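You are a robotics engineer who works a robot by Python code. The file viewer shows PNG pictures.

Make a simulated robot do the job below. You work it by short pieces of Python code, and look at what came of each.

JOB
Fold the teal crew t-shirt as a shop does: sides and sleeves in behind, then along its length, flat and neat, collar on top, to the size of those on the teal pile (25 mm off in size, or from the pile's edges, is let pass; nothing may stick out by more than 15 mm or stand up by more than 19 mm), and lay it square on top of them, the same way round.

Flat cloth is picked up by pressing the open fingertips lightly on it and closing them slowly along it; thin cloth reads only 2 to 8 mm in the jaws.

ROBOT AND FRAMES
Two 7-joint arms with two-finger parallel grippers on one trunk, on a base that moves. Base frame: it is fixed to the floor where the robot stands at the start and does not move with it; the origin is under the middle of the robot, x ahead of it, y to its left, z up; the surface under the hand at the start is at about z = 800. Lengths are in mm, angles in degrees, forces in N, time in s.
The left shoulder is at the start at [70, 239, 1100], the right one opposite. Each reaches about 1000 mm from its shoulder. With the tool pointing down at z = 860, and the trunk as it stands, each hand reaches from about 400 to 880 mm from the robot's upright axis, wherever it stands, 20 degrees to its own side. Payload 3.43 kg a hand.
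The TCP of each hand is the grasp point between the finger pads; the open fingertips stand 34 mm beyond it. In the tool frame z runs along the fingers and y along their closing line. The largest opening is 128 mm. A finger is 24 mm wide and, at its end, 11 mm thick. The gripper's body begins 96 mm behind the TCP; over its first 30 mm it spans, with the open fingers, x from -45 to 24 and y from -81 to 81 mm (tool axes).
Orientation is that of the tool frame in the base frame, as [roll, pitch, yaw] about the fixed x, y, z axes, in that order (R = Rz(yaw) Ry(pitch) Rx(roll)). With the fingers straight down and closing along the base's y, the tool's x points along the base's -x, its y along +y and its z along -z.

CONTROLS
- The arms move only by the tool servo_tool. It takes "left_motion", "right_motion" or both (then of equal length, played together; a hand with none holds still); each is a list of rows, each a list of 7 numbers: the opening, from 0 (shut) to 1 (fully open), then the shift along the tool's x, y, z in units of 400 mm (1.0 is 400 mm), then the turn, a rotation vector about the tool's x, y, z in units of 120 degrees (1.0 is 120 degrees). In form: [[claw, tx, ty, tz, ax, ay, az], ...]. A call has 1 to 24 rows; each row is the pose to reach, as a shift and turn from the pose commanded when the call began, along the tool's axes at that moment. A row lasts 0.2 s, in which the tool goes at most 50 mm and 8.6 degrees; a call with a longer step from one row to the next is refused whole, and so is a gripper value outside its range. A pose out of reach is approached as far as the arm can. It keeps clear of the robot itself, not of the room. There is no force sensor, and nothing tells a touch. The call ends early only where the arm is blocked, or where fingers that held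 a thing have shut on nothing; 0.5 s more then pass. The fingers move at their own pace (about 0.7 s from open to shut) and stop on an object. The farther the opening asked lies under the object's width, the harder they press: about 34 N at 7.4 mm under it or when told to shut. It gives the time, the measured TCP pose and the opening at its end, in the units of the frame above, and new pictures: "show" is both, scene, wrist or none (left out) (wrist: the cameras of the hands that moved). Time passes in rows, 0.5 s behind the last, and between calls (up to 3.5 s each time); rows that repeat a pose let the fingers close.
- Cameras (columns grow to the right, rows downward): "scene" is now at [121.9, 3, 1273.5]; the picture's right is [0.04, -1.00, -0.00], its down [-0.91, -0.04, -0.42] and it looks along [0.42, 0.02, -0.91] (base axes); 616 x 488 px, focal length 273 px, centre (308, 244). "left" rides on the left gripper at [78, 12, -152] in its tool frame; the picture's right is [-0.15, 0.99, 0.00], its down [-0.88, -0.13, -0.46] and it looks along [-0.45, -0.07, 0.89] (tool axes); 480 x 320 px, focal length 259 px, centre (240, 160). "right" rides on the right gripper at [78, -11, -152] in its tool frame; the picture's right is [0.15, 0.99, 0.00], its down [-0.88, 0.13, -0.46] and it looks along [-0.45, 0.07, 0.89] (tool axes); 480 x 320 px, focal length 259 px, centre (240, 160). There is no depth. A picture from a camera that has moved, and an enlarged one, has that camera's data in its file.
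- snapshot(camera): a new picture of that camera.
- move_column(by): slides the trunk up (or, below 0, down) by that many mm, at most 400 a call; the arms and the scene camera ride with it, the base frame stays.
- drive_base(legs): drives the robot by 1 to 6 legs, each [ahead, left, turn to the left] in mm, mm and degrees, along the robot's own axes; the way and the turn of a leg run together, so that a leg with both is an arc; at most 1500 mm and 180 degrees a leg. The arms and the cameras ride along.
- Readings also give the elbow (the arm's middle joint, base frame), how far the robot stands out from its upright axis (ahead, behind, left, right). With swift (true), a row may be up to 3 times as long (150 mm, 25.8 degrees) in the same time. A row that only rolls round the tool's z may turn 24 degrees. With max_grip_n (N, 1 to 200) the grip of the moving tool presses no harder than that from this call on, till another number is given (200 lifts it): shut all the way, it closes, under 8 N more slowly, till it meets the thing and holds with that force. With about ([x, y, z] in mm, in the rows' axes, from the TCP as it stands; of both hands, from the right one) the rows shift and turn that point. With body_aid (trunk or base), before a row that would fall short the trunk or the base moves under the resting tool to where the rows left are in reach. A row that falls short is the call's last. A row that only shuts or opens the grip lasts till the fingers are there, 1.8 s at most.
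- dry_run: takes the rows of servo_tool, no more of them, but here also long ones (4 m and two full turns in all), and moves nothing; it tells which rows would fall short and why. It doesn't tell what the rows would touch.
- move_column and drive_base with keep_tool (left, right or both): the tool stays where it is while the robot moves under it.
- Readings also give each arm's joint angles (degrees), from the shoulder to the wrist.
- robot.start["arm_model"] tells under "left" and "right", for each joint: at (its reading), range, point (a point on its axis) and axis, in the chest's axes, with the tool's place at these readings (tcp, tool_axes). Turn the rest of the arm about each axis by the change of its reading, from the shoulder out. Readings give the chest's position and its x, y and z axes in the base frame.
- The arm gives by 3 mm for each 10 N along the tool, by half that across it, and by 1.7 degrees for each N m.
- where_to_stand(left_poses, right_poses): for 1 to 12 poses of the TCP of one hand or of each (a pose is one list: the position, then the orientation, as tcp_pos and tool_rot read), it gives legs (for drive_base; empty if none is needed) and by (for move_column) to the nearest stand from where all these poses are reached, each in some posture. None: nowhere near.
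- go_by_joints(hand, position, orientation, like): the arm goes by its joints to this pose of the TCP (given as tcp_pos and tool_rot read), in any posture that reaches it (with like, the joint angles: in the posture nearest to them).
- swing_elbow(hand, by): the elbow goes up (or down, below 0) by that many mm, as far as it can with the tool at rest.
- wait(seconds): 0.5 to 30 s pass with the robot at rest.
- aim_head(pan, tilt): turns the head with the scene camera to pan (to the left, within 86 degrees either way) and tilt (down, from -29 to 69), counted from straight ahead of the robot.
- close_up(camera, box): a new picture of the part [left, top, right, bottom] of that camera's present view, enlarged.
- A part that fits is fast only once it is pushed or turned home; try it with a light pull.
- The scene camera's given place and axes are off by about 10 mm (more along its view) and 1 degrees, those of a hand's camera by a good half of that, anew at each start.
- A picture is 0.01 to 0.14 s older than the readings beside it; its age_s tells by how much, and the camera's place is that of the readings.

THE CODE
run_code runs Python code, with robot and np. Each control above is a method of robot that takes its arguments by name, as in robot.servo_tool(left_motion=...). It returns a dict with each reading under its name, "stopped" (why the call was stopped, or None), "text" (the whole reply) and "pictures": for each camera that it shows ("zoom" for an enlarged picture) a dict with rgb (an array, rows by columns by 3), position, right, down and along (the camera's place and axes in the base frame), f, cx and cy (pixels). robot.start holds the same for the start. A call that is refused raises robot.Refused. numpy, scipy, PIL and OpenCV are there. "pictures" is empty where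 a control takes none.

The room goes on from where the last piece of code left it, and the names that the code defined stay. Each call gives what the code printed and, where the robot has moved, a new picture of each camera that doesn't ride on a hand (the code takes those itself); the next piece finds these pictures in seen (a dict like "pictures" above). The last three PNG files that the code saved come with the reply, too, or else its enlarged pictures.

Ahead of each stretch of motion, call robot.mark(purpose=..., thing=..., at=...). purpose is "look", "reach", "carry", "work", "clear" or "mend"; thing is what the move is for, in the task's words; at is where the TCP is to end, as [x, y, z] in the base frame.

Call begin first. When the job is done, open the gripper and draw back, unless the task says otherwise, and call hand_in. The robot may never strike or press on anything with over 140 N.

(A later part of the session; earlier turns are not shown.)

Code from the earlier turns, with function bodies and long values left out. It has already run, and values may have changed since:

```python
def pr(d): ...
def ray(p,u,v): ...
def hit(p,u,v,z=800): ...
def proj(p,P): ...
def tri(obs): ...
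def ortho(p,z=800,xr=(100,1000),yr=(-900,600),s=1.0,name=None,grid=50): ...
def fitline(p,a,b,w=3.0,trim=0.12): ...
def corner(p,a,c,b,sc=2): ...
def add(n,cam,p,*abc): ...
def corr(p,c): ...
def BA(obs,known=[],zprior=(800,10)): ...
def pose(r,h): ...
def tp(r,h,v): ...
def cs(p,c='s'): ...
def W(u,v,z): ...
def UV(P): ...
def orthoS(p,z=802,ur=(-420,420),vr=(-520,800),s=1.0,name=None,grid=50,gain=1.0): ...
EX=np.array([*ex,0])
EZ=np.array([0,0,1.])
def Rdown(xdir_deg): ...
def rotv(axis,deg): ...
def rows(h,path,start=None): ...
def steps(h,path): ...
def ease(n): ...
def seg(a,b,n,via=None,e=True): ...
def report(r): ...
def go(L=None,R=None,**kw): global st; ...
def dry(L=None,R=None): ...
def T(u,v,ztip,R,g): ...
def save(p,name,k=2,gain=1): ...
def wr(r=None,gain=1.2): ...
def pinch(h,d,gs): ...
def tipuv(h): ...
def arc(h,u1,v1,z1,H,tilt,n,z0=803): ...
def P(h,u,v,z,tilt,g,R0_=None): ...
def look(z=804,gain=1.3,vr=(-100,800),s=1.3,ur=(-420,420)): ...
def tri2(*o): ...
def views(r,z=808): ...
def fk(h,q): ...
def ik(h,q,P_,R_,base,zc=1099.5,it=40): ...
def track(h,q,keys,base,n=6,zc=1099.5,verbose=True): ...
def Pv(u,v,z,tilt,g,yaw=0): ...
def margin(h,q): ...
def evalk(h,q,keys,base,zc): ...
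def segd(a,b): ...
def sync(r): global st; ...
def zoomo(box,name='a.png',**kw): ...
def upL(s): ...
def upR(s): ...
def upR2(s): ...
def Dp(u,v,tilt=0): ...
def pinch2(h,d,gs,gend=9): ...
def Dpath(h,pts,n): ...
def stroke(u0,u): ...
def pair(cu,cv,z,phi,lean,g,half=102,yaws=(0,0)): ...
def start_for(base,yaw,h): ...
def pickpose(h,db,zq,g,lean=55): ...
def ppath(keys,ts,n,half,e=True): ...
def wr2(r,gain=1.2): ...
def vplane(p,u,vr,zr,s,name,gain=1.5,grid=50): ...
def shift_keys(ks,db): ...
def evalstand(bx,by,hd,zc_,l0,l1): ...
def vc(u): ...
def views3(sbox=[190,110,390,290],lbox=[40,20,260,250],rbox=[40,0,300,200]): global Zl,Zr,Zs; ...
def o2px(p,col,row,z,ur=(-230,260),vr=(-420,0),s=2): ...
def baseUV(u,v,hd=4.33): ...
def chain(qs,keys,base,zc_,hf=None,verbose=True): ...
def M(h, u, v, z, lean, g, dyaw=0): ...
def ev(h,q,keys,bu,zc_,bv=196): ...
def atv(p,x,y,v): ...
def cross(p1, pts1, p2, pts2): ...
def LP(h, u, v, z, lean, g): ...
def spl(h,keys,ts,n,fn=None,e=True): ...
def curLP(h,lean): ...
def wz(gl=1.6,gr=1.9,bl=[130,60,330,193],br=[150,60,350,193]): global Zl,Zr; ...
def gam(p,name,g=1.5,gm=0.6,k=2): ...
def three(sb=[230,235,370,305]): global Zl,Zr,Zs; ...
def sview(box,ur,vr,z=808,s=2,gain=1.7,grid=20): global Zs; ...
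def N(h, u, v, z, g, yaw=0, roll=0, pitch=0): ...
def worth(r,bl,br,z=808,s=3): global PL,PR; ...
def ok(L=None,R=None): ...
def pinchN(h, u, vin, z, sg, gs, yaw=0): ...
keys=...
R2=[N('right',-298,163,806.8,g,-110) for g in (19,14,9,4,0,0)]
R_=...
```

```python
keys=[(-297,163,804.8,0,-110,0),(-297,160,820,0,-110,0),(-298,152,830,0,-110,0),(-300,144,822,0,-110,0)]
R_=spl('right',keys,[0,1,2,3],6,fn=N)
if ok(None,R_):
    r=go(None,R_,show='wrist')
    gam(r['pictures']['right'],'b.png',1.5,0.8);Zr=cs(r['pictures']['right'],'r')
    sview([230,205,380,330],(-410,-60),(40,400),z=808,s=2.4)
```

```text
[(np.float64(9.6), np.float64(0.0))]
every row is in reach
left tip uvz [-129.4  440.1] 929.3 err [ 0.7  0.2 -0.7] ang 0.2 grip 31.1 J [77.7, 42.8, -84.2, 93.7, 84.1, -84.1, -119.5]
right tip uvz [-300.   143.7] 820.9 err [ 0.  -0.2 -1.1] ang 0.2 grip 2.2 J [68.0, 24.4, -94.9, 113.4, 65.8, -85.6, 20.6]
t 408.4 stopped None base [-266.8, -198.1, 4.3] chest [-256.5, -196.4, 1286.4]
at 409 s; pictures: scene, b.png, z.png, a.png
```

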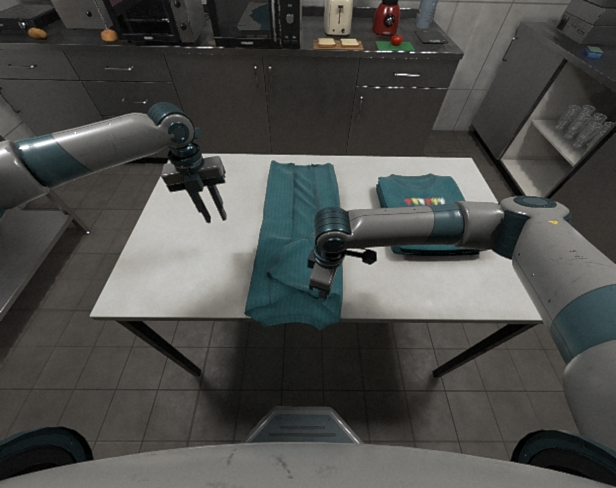

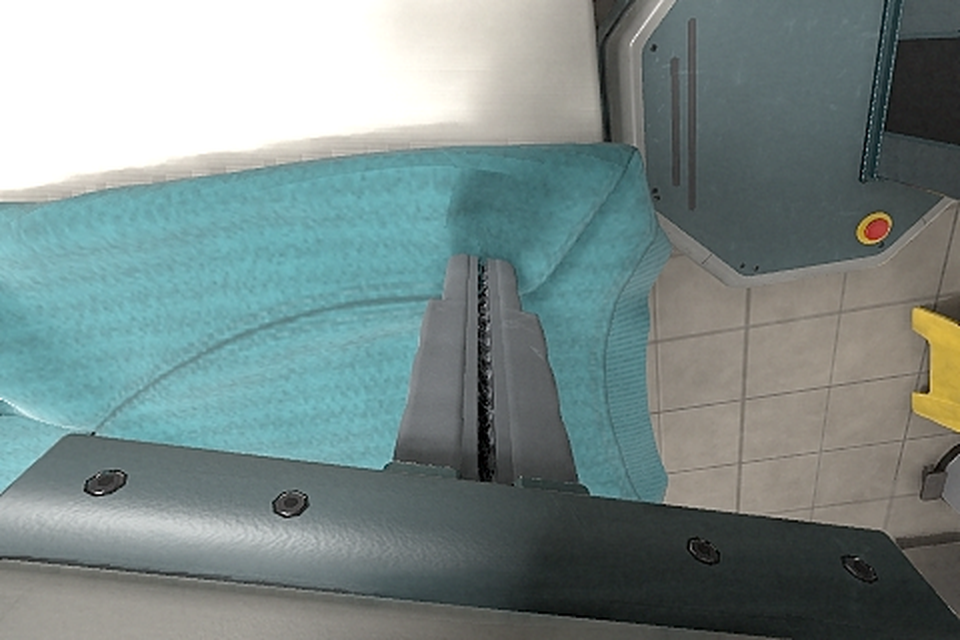

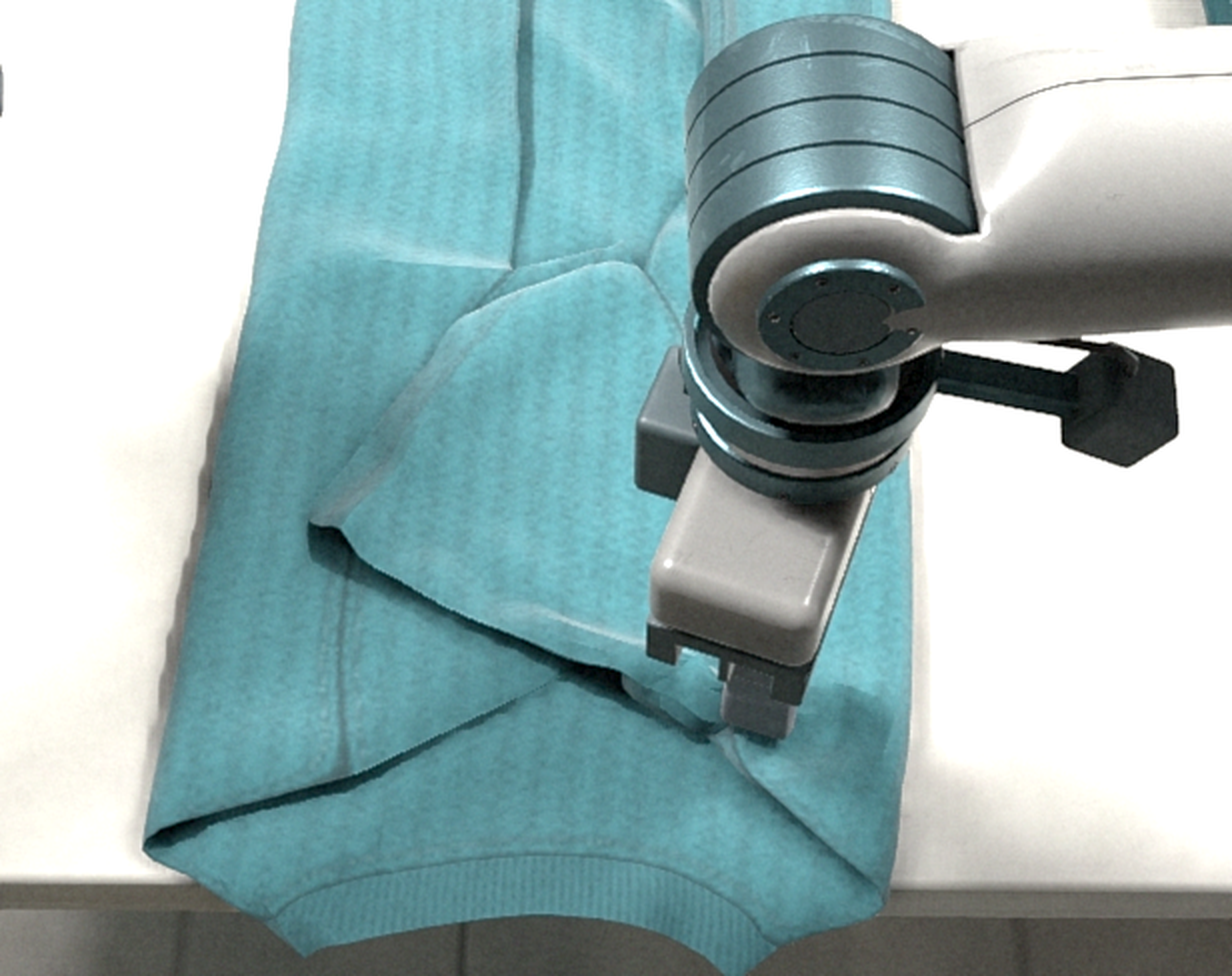

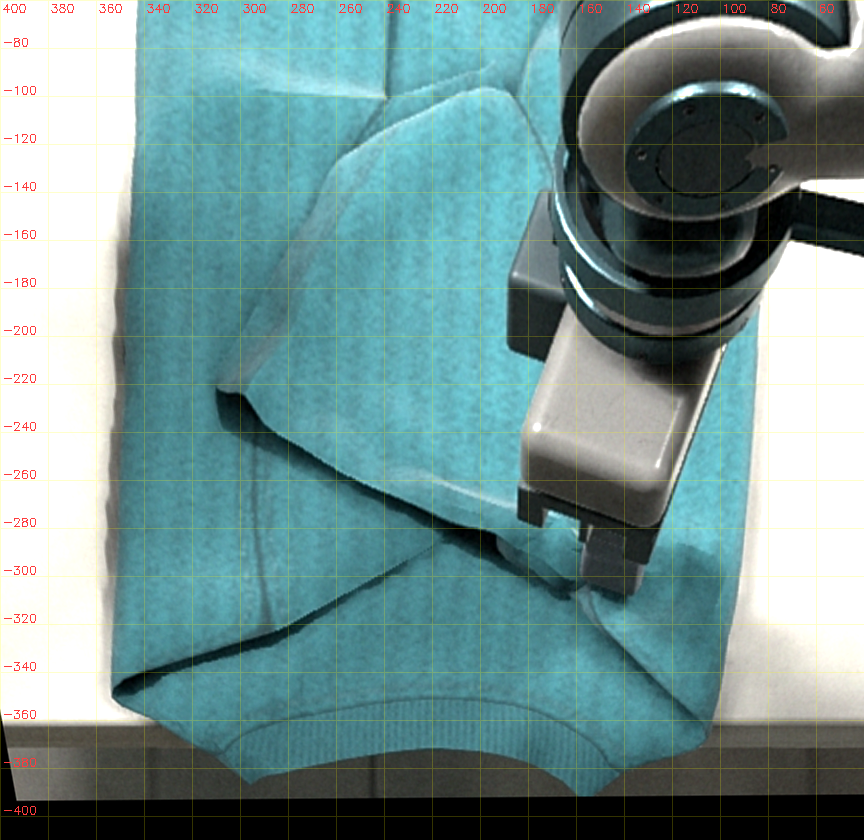

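```python
keys=[(-300,144,822,0,-110,0),(-305,137,826,0,-110,0),(-309,134,820,0,-110,0),(-309,134,812,0,-110,0)]
R_=spl('right',keys,[0,1,2,3],5,fn=N)+[N('right',-309,134,812,g,-110) for g in (12,24,27)]
keys=[(-309,134,812,27,-110,0),(-307,132,845,28,-108,0),(-250,90,900,30,-95,0),(-180,50,925,32,-80,0)]
R_+=spl('right',keys,[0,1,2.3,3.6],9,fn=N)
robot.mark(purpose='clear',thing='right shoulder fold of the teal crew t-shirt',at=list(R_[-1][0]))
if ok(None,R_):
    r=go(None,R_,show='wrist')
    gam(r['pictures']['right'],'b.png',1.5,0.8);Zr=cs(r['pictures']['right'],'r')
    sview([200,150,400,340],(-400,320),(20,420),z=808,s=1.5)
```

```text
[(np.float64(44.5), np.float64(6.5))]
every row is in reach
left tip uvz [-129.4  439.8] 929.4 err [ 0.7 -0.1 -0.6] ang 0.2 grip 31.1 J [77.7, 42.9, -84.2, 93.7, 84.1, -84.1, -119.5]
right tip uvz [-179.3   49.2] 924.2 err [ 1.  -0.8 -0.8] ang 0.4 grip 33.3 J [80.4, 33.6, -90.3, 102.3, 81.2, -86.1, -31.0]
t 412.8 stopped None base [-266.8, -198.1, 4.3] chest [-256.2, -196.7, 1286.5]
at 413 s; pictures: scene, b.png, z.png, a.png
```

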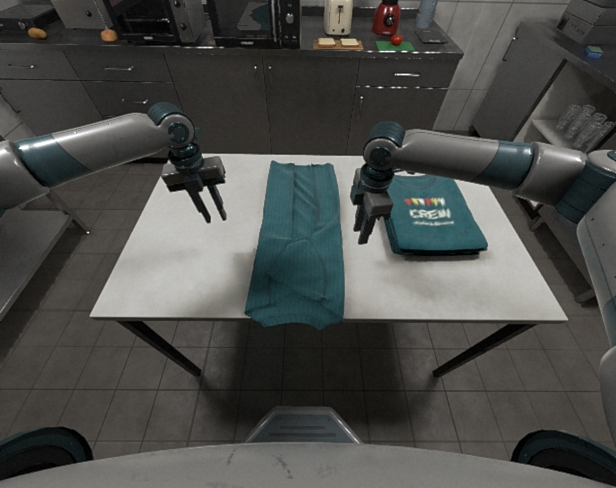

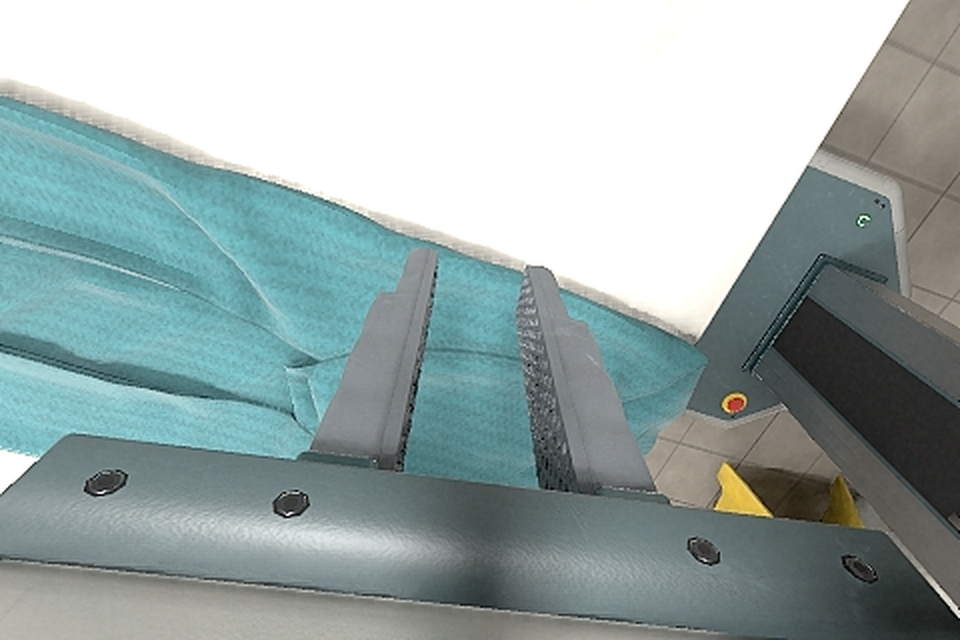

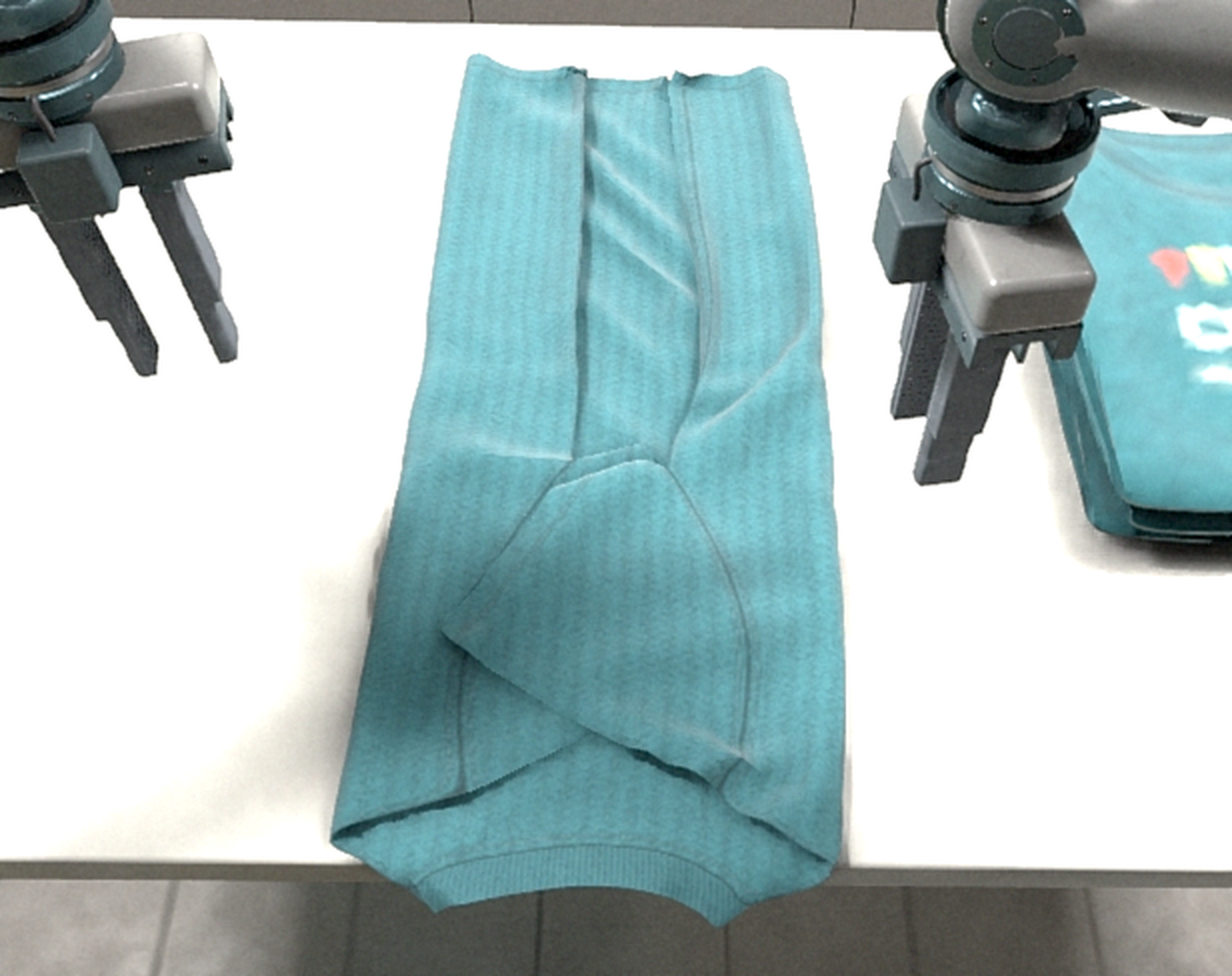

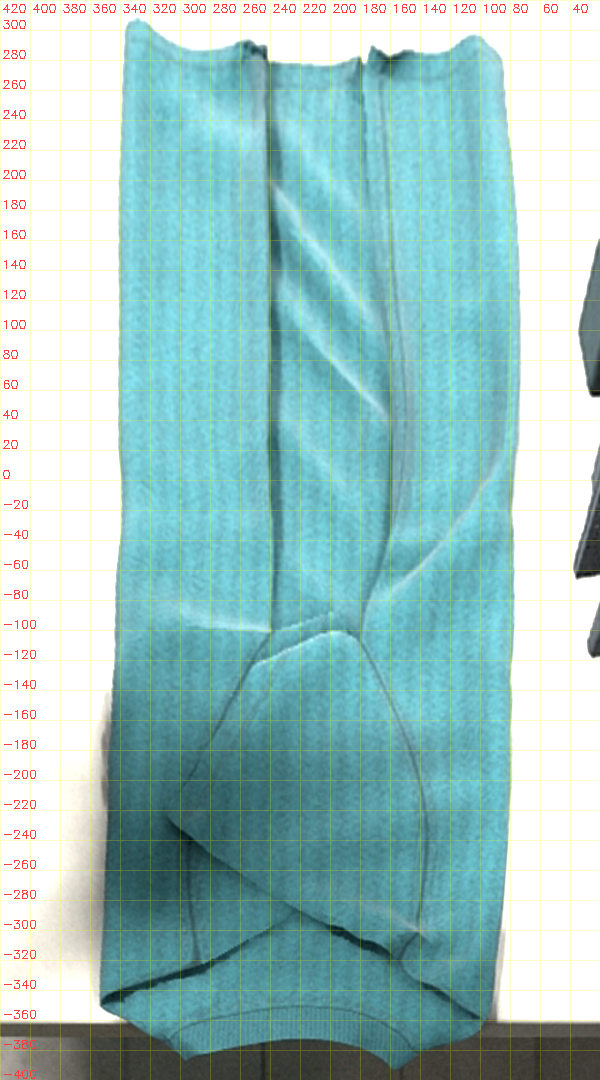

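```python
robot.mark(purpose='work',thing='teal crew t-shirt (slide it to the table edge)',at=list(N('left',-313,322,804.6,30,90)[0]))
kl=[(-130,440,930,30,10,-5),(-205,385,895,30,52,-3),(-262,330,845,30,86,0),(-268,322,820,30,90,0),(-268,322,804.8,30,90,0)]
kr=[(-180,50,925,32,-80,0),(-225,85,892,31,-85,0),(-263,116,845,30,-89,0),(-268,120,820,30,-90,0),(-268,120,804.2,30,-90,0)]
ts=[0,2.2,4.1,4.9,5.6]
L=spl('left',kl,ts,14,fn=N,e=False);R_=spl('right',kr,ts,14,fn=N,e=False)
L+=[L[-1]];R_+=[R_[-1]]
L+=seg(L[-1],N('left',-313,323,804.8,30,90),8);R_+=seg(R_[-1],N('right',-313,121,804.2,30,-90),8)
if ok(L,R_):
    r=go(L,R_,show='wrist')
    gam(r['pictures']['right'],'b.png',1.5,0.8)
    sview([200,150,400,350],(-460,320),(20,420),z=808,s=1.4)
```

```text
[(np.float64(22.5), np.float64(8.4)), (np.float64(15.6), np.float64(0.9))]
every row is in reach
left tip uvz [-311.9  322.6] 805.3 err [ 1.1 -0.4  0.5] ang 0.1 grip 28.9 J [61.1, 34.8, -89.4, 118.6, 61.3, -87.5, -5.4]
right tip uvz [-311.5  120.7] 805.2 err [ 1.5 -0.1  1. ] ang 0.1 grip 30.3 J [68.1, 27.4, -98.2, 115.5, 64.1, -82.5, 1.1]
t 417.9 stopped None base [-266.8, -198.1, 4.3] chest [-257.3, -196.9, 1286.3]
at 418 s; pictures: scene, b.png, z.png, a.png
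```

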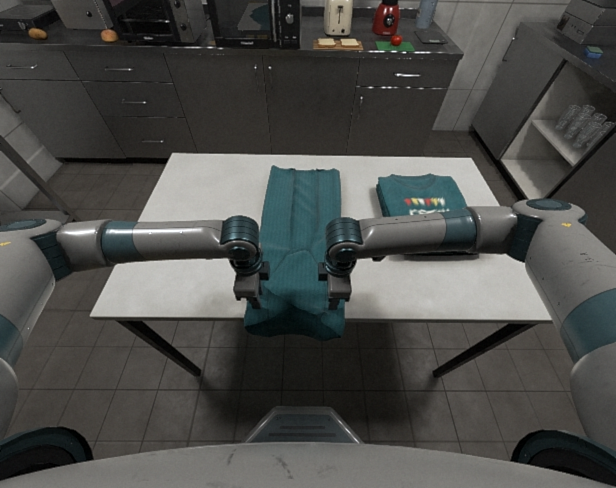

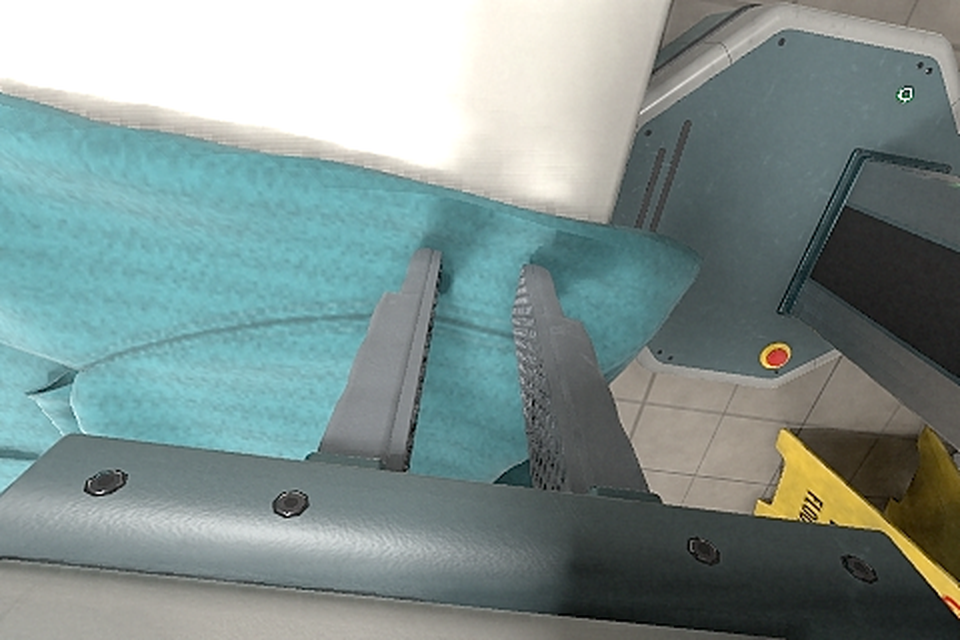

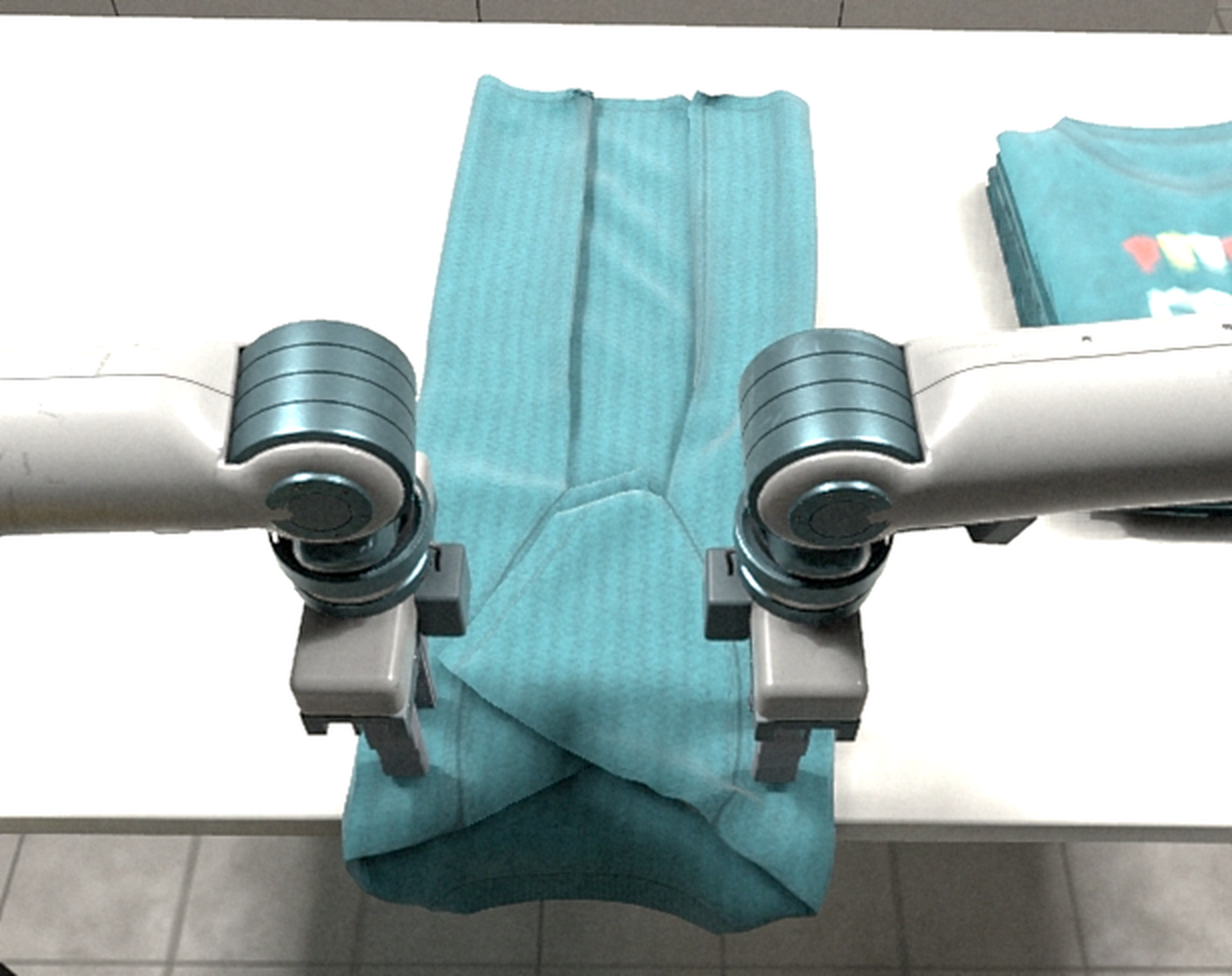

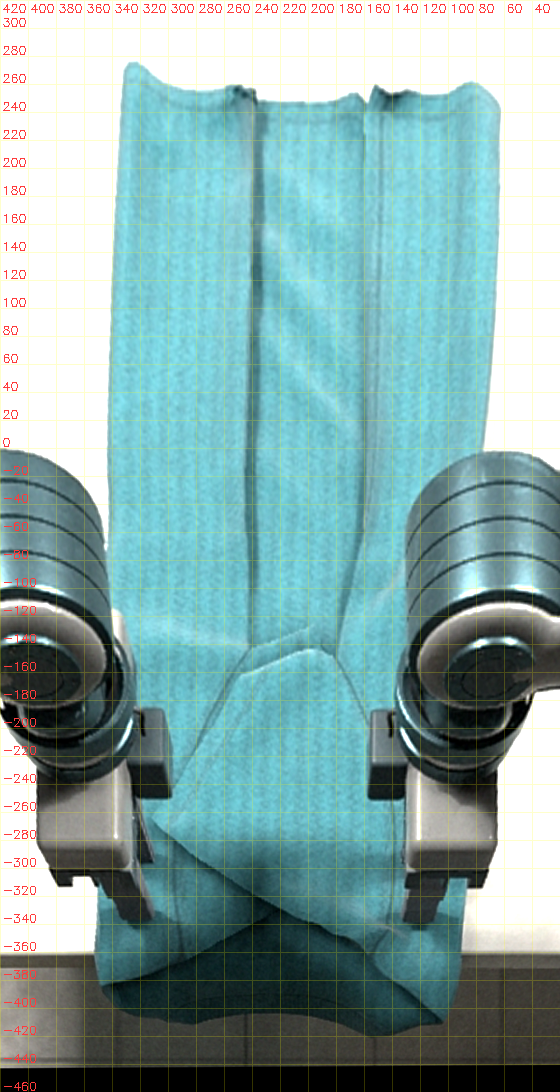

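```python
Zr=cs(r['pictures']['right'],'r')
for q in [(860,155),(783,310),(960,185),(960,440),(625,190)]:
    print(q,[UV(hit(Zr,q[0]/2,q[1]/2,z)).round(0) for z in (150,250,350,450)])
print(r['text'])
z=robot.close_up(camera='scene',box=[255,155,355,200])['pictures']['zoom'];gam(z,'z.png',1.8,0.8);Zs=cs(z)
```

```text
(860, 155) [array([-912.,   86.]), array([-840.,   80.]), array([-767.,   75.]), array([-694.,   70.])]
(783, 310) [array([-907.,  362.]), array([-835.,  324.]), array([-763.,  285.]), array([-691.,  247.])]
(960, 185) [array([-1094.,   104.]), array([-1000.,    96.]), array([-906.,   89.]), array([-812.,   81.])]
(960, 440) [array([-1397.,   587.]), array([-1267.,   523.]), array([-1137.,   458.]), array([-1007.,   393.])]
(625, 190) [array([-563.,  197.]), array([-532.,  179.]), array([-500.,  160.]), array([-469.,  142.])]
time_s: 417.9
left_tcp_pos: [187.6, -37.8, 839.3]
left_tool_rot: [-180.0, -0.1, 94.4]
left_grip_width: 28.9
left_joint angles: [61.1, 34.8, -89.4, 118.6, 61.3, -87.5, -5.4]
left_elbow: [98.0, 287.0, 1108.0]
right_tcp_pos: [203.2, -239.0, 839.2]
right_tool_rot: [-180.0, 0.0, -85.6]
right_grip_width: 30.3
right_joint angles: [68.1, 27.4, -98.2, 115.5, 64.1, -82.5, 1.1]
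right_elbow: [201.0, -573.0, 1135.0]
left joints allow a turn about the tool's z of: [190.0, -200.0]
right joints allow a turn about the tool's z of: [190.0, -190.0]
trunk travel left (down, up): [-767.0, 173.0]
robot x, y, heading: [-266.8, -198.1, 4.3]
stands out: [530.0, 300.0, 520.0, 480.0]
chest position: [-257.3, -196.9, 1286.3]
chest axes: [[0.9974, 0.0724, -0.0037], [-0.0724, 0.9974, -0.0002], [0.0037, 0.0005, 1.0]]
head pan, tilt: [0.0, 52.0]
at 418 s; pictures: z.png
```

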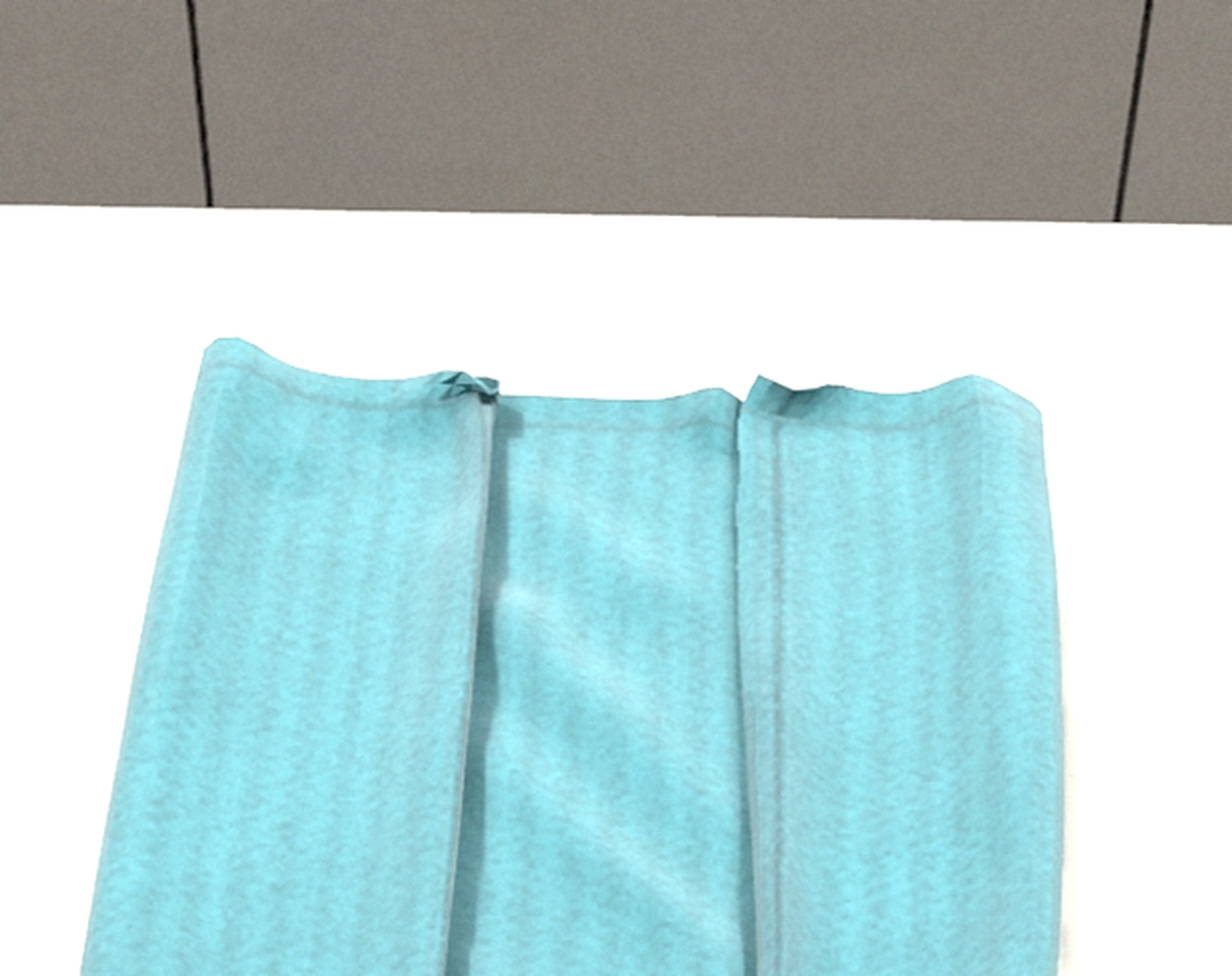

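```python
qL=r['left_joint angles'];qR=r['right_joint angles']
for zc_ in (1287,1240,1200):
  for bu in (-545,-520):
    out=[]
    for h,q,v0,v1 in (('left',qL,315,338),('right',qR,82,106)):
        q1,w1,m1=ev(h,q,[(-100,v1,900,0,38),(100,v0,900,0,38),(255,v0,850,0,38),(255,v0,803,0,38),(200,v0,950,-15,0),(20,v1,1110,-40,0)],bu,zc_,200)
        q2,w2,m2=ev(h,q1,[(20,v1,1110,-40,0)],-720,zc_,200)
        q3,w3,m3=ev(h,q2,[(20,v1,1110,-40,0),(-150,v1,1050,-55,0),(-375,v1,830,-62,0),(-440,v1,770,-62,50),(-365,v1,800,-62,50),(-300,v1,1000,-40,0),(-200,v1,1220,-20,0)],-900,zc_,200)
        out.append((w1,m1.min(),w2,w3,m3.min(),int(m3.argmin())))
    print(zc_,bu,out)
```

```text
1287 -545 [(np.float64(1.7), np.float64(4.0), np.float64(0.0), np.float64(0.2), np.float64(10.0), 3), (np.float64(8.0), np.float64(8.0), np.float64(0.0), np.float64(0.2), np.float64(10.0), 5)]
1287 -520 [(np.float64(0.3), np.float64(0.0), np.float64(0.0), np.float64(0.2), np.float64(10.0), 3), (np.float64(0.3), np.float64(5.0), np.float64(0.1), np.float64(0.2), np.float64(10.0), 5)]
1240 -545 [(np.float64(0.3), np.float64(6.0), np.float64(0.0), np.float64(0.2), np.float64(6.0), 3), (np.float64(0.3), np.float64(10.0), np.float64(0.0), np.float64(0.3), np.float64(5.0), 5)]
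1240 -520 [(np.float64(0.2), np.float64(2.0), np.float64(0.3), np.float64(0.2), np.float64(6.0), 3), (np.float64(0.2), np.float64(6.0), np.float64(0.1), np.float64(0.3), np.float64(6.0), 5)]
1200 -545 [(np.float64(0.2), np.float64(8.0), np.float64(0.0), np.float64(0.3), np.float64(4.0), 3), (np.float64(0.3), np.float64(12.0), np.float64(0.0), np.float64(0.2), np.float64(2.0), 5)]
1200 -520 [(np.float64(0.2), np.float64(4.0), np.float64(0.1), np.float64(0.3), np.float64(4.0), 3), (np.float64(0.2), np.float64(8.0), np.float64(0.0), np.float64(0.2), np.float64(2.0), 5)]
at 418 s; pictures: none, as the robot has not moved
```

```python
robot.mark(purpose='reach',thing='hem of the teal crew t-shirt',at=list(M('left',250,315,803,0,38)[0]))
L=spl('left',[(-313,323,804.8,0,30),(-310,323,840,0,32),(-220,320,905,0,36),(-60,315,930,0,38)],[0,1,2.3,4.2],10)
R_=spl('right',[(-313,121,804.2,0,30),(-310,120,840,0,32),(-220,105,905,0,36),(-60,84,930,0,38)],[0,1,2.3,4.2],10)
if ok(L,R_):
    r=go(L,R_)
    r=robot.drive_base(legs=[[243,0,0]]);sync(r);print(r['stopped'])
    r=robot.move_column(by=-45);sync(r);report(r);print(UV(np.array([*r['robot x, y, heading'][:2],0])))
    worth(r,((150,310),(220,380)),((150,310),(20,180)),z=808,s=3.5)
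    S=robot.snapshot(camera='scene')['pictures']['scene'];gam(S,'s.png',1.4,0.9)
```

```text
[(np.float64(58.0), np.float64(0.0)), (np.float64(58.5), np.float64(0.0))]
at 418 s; pictures: none, as the robot has not moved
```

```python
L=spl('left',[(-313,323,804.8,0,30),(-310,323,840,0,32),(-220,320,905,0,36),(-60,315,930,0,38)],[0,0.8,2.3,4.4],11)
R_=spl('right',[(-313,121,804.2,0,30),(-310,120,840,0,32),(-220,105,905,0,36),(-60,84,930,0,38)],[0,0.8,2.3,4.4],11)
if ok(L,R_):
    r=go(L,R_)
    r=robot.drive_base(legs=[[243,0,0]]);sync(r);print(r['stopped'])
    r=robot.move_column(by=-45);sync(r);report(r);print(UV(np.array([*r['robot x, y, heading'][:2],0])))
    worth(r,((150,310),(220,380)),((150,310),(20,180)),z=808,s=3.5)
    S=robot.snapshot(camera='scene')['pictures']['scene'];gam(S,'s.png',1.4,0.9)
```

```text
[(np.float64(46.3), np.float64(0.0)), (np.float64(46.7), np.float64(0.0))]
every row is in reach
left tip uvz [-59.4 314.4] 929.4 err [ 0.6 -0.6 -0.6] ang 0.0 grip 37.7 J [77.5, 21.1, -80.8, 73.9, 77.3, -91.0, -38.1]
right tip uvz [-59.1  84. ] 929.2 err [ 1.   0.  -0.8] ang 0.2 grip 36.3 J [81.4, 20.4, -88.0, 73.0, 82.5, -86.6, -37.6]
t 421.7 stopped None base [-266.8, -198.1, 4.3] chest [-255.3, -197.0, 1286.7]
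None
left tip uvz [176.5 307.4] 884.5 err [0. 0. 0.] ang 0.0 grip 37.7 J [77.5, 21.1, -80.7, 73.9, 77.3, -91.1, -38.1]
right tip uvz [175.1  77. ] 884.7 err [0. 0. 0.] ang 0.0 grip 36.3 J [81.5, 20.4, -88.0, 73.0, 82.5, -86.7, -37.6]
t 426.0 stopped None base [-24.9, -182.8, 3.7] chest [-20.9, -180.8, 1241.6]
[-534.75084868  194.00770707]
at 426 s; pictures: scene, b.png, s.png
```

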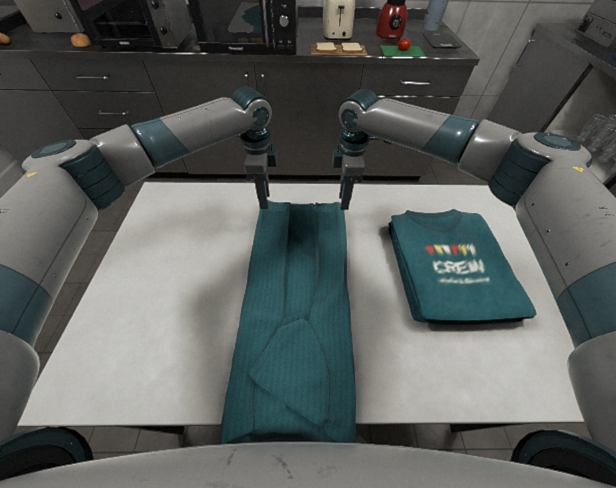

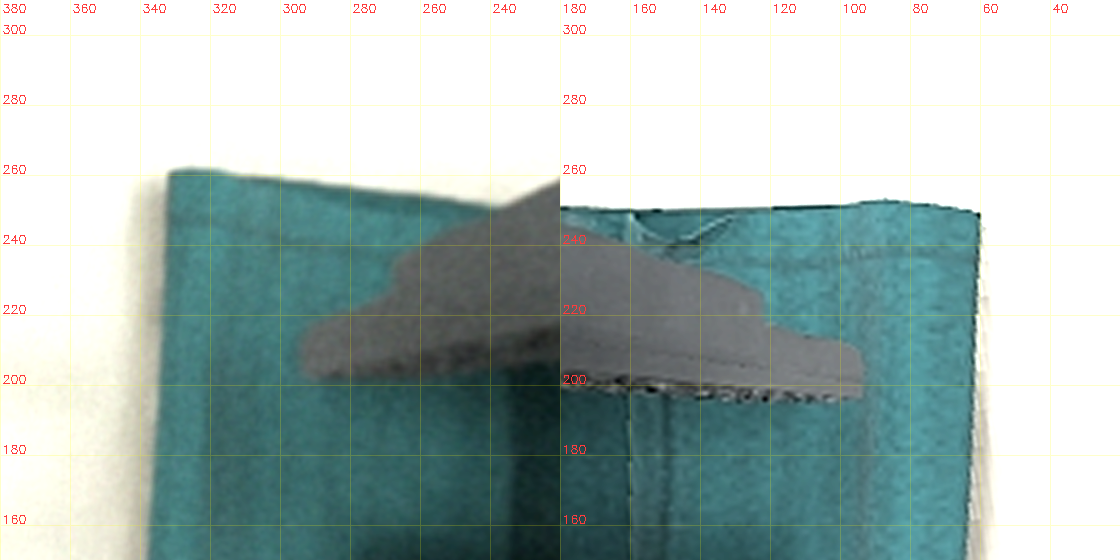

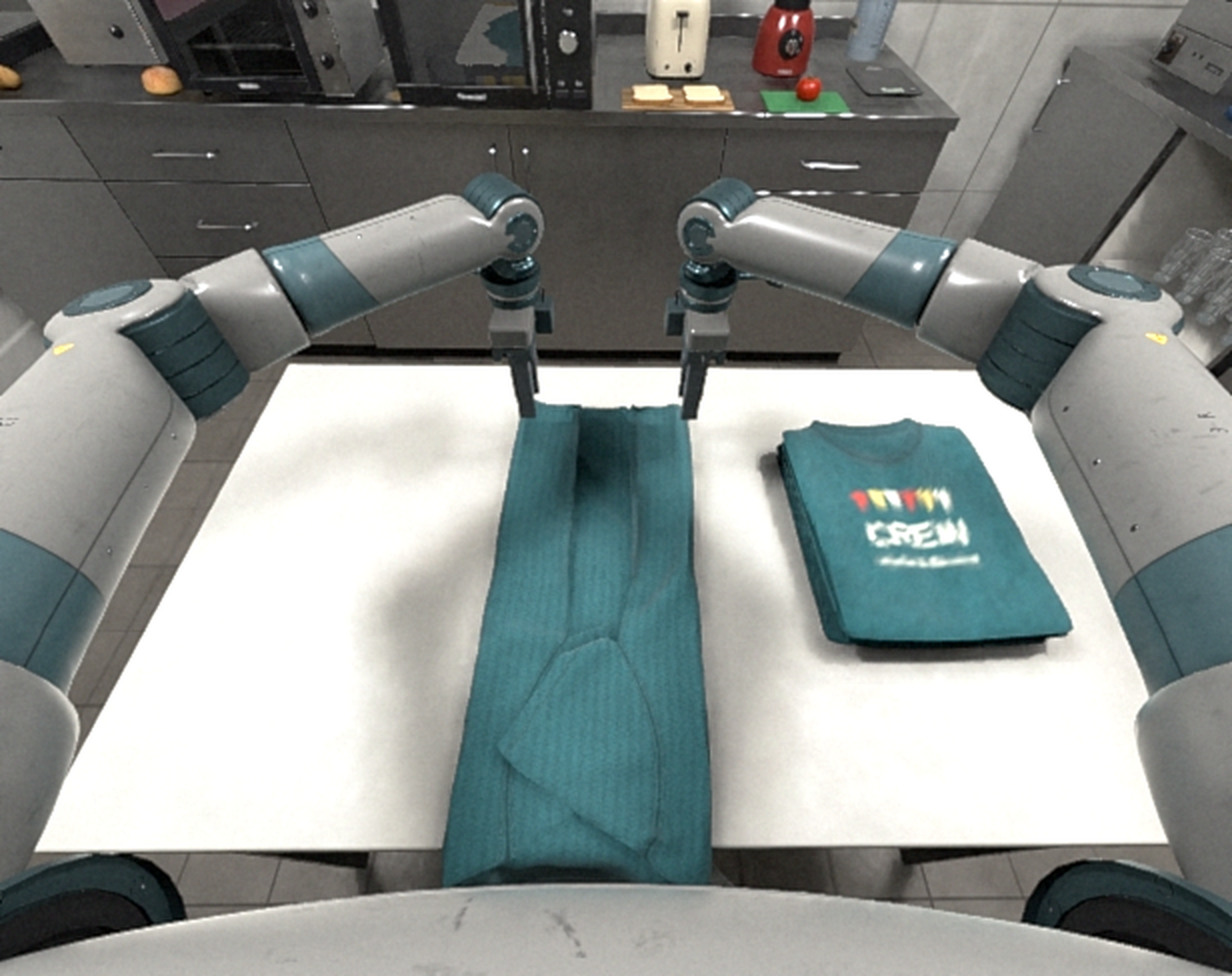

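```python
L=spl('left',[(176.5,307.4,884.5,0,38),(225,311,865,0,38),(245,312,830,0,38),(245,312,803,0,38)],[0,1.3,2.3,3.2],8)
R_=spl('right',[(175,77,884.7,0,38),(219,81,865,0,38),(237.5,82,830,0,38),(237.5,82,802.6,0,38)],[0,1.3,2.3,3.2],8)
if ok(L,R_):
    r=go(L,R_,max_grip_n=15)
    a=robot.close_up(camera='left',box=[150,60,330,180])['pictures']['zoom'];gam(a,'a.png',1.4,0.8);Zl=cs(a,'l')
    b=robot.close_up(camera='right',box=[150,60,330,180])['pictures']['zoom'];gam(b,'b.png',1.4,0.8);Zr=cs(b,'r')
    z=robot.close_up(camera='scene',box=[245,180,365,235])['pictures']['zoom'];gam(z,'z.png',1.8,0.8);Zs=cs(z)
```

```text
[(np.float64(23.5), np.float64(0.4)), (np.float64(23.1), np.float64(0.4))]
every row is in reach
left tip uvz [245.1 312. ] 804.4 err [ 0.2 -0.   1.4] ang 0.1 grip 37.7 J [73.8, 10.1, -80.6, 44.1, 74.2, -82.9, -55.7]
right tip uvz [237.6  82.1] 804.6 err [0.3 0.1 2. ] ang 0.4 grip 36.3 J [76.0, 9.0, -87.4, 44.5, 80.0, -80.5, -54.8]
t 428.2 stopped None base [-24.9, -182.8, 3.7] chest [-21.6, -180.8, 1241.7]
at 428 s; pictures: scene, a.png, b.png, z.png
```

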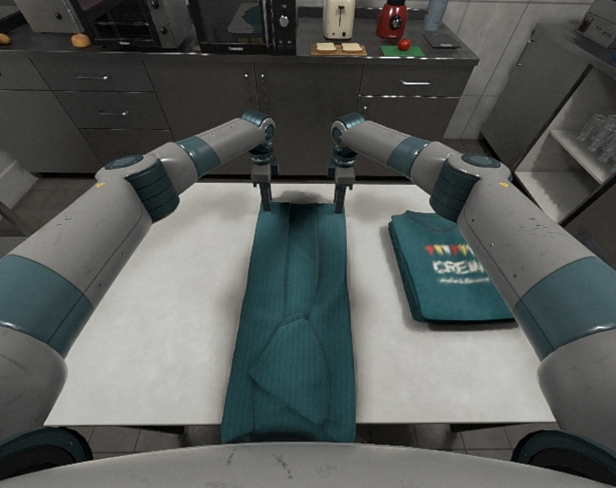

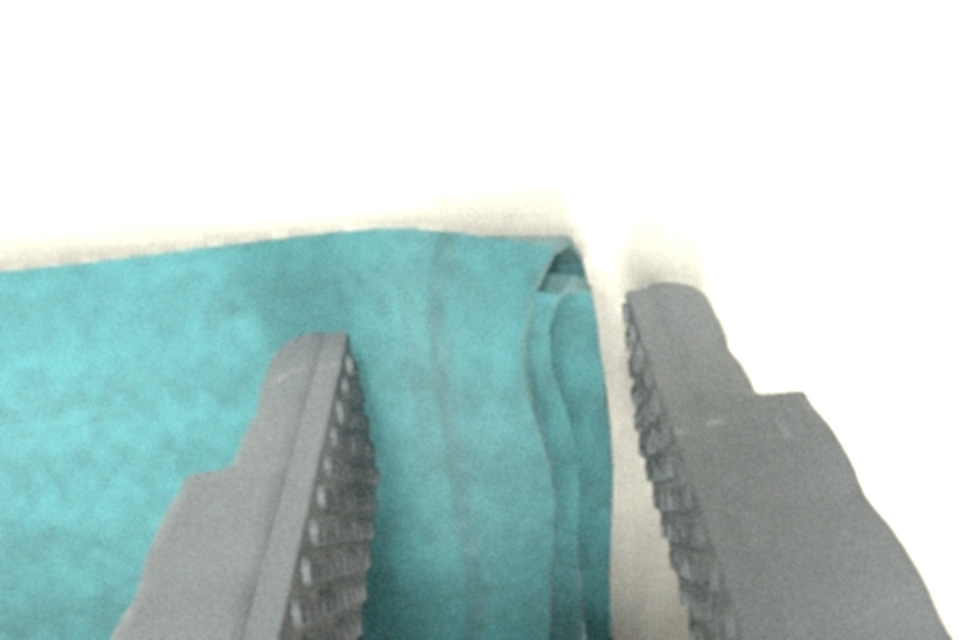

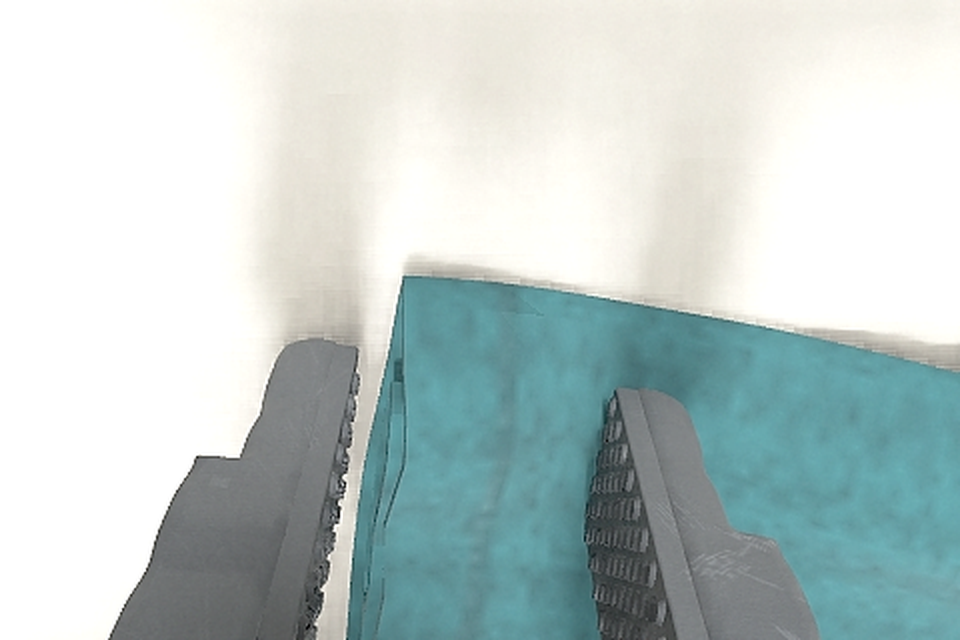

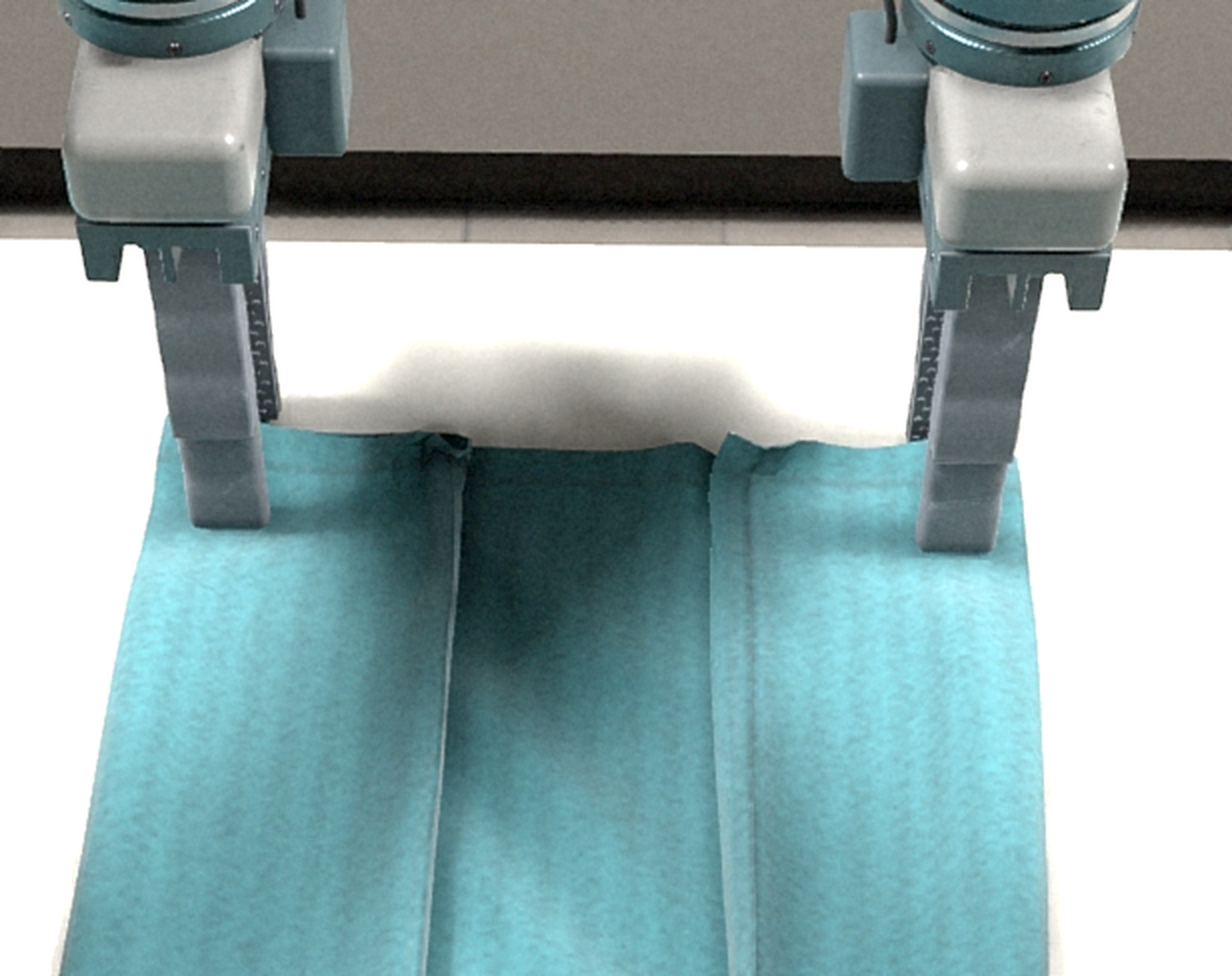

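```python
L0=[M('left',245,312,801.8,4,38)]*2;R0=[M('right',237.5,82,801.5,4,38)]*2
d=-(EX*np.cos(np.radians(4))-EZ*np.sin(np.radians(4)))
def pinch3(P,d,gs,gend=9):
    p,R,g0=P;out=[]
    for i,g in enumerate(gs):
        gn=gs[min(i+1,len(gs)-1)]
        out.append([p+np.asarray(d)*(g0-max((g+gn)/2,gend))/2,R,g])
    return out
gs=[34,30,26,22,18,14,10,5,0,0]
L=L0+pinch3(L0[-1],d,gs);R_=R0+pinch3(R0[-1],d,gs)
if ok(L,R_):
    r=go(L,R_,max_grip_n=15)
    a=robot.close_up(camera='left',box=[150,60,330,180])['pictures']['zoom'];gam(a,'a.png',1.4,0.8);Zl=cs(a,'l')
    b=robot.close_up(camera='right',box=[150,60,330,180])['pictures']['zoom'];gam(b,'b.png',1.4,0.8);Zr=cs(b,'r')
    z=robot.close_up(camera='scene',box=[245,180,365,235])['pictures']['zoom'];gam(z,'z.png',1.8,0.8);Zs=cs(z)
```

```text
[(np.float64(3.0), np.float64(4.0)), (np.float64(3.0), np.float64(4.0))]
every row is in reach
left tip uvz [231.3 312.1] 804.0 err [ 0.7 -0.   1.2] ang 0.3 grip 4.4 J [73.7, 9.2, -79.9, 42.1, 75.6, -86.1, -57.2]
right tip uvz [223.9  82.7] 804.3 err [0.8 0.6 1.8] ang 0.3 grip 5.2 J [75.7, 8.4, -86.3, 43.1, 81.4, -83.5, -55.7]
t 431.7 stopped None base [-24.9, -182.8, 3.7] chest [-21.4, -180.9, 1241.5]
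at 432 s; pictures: scene, a.png, b.png, z.png
```

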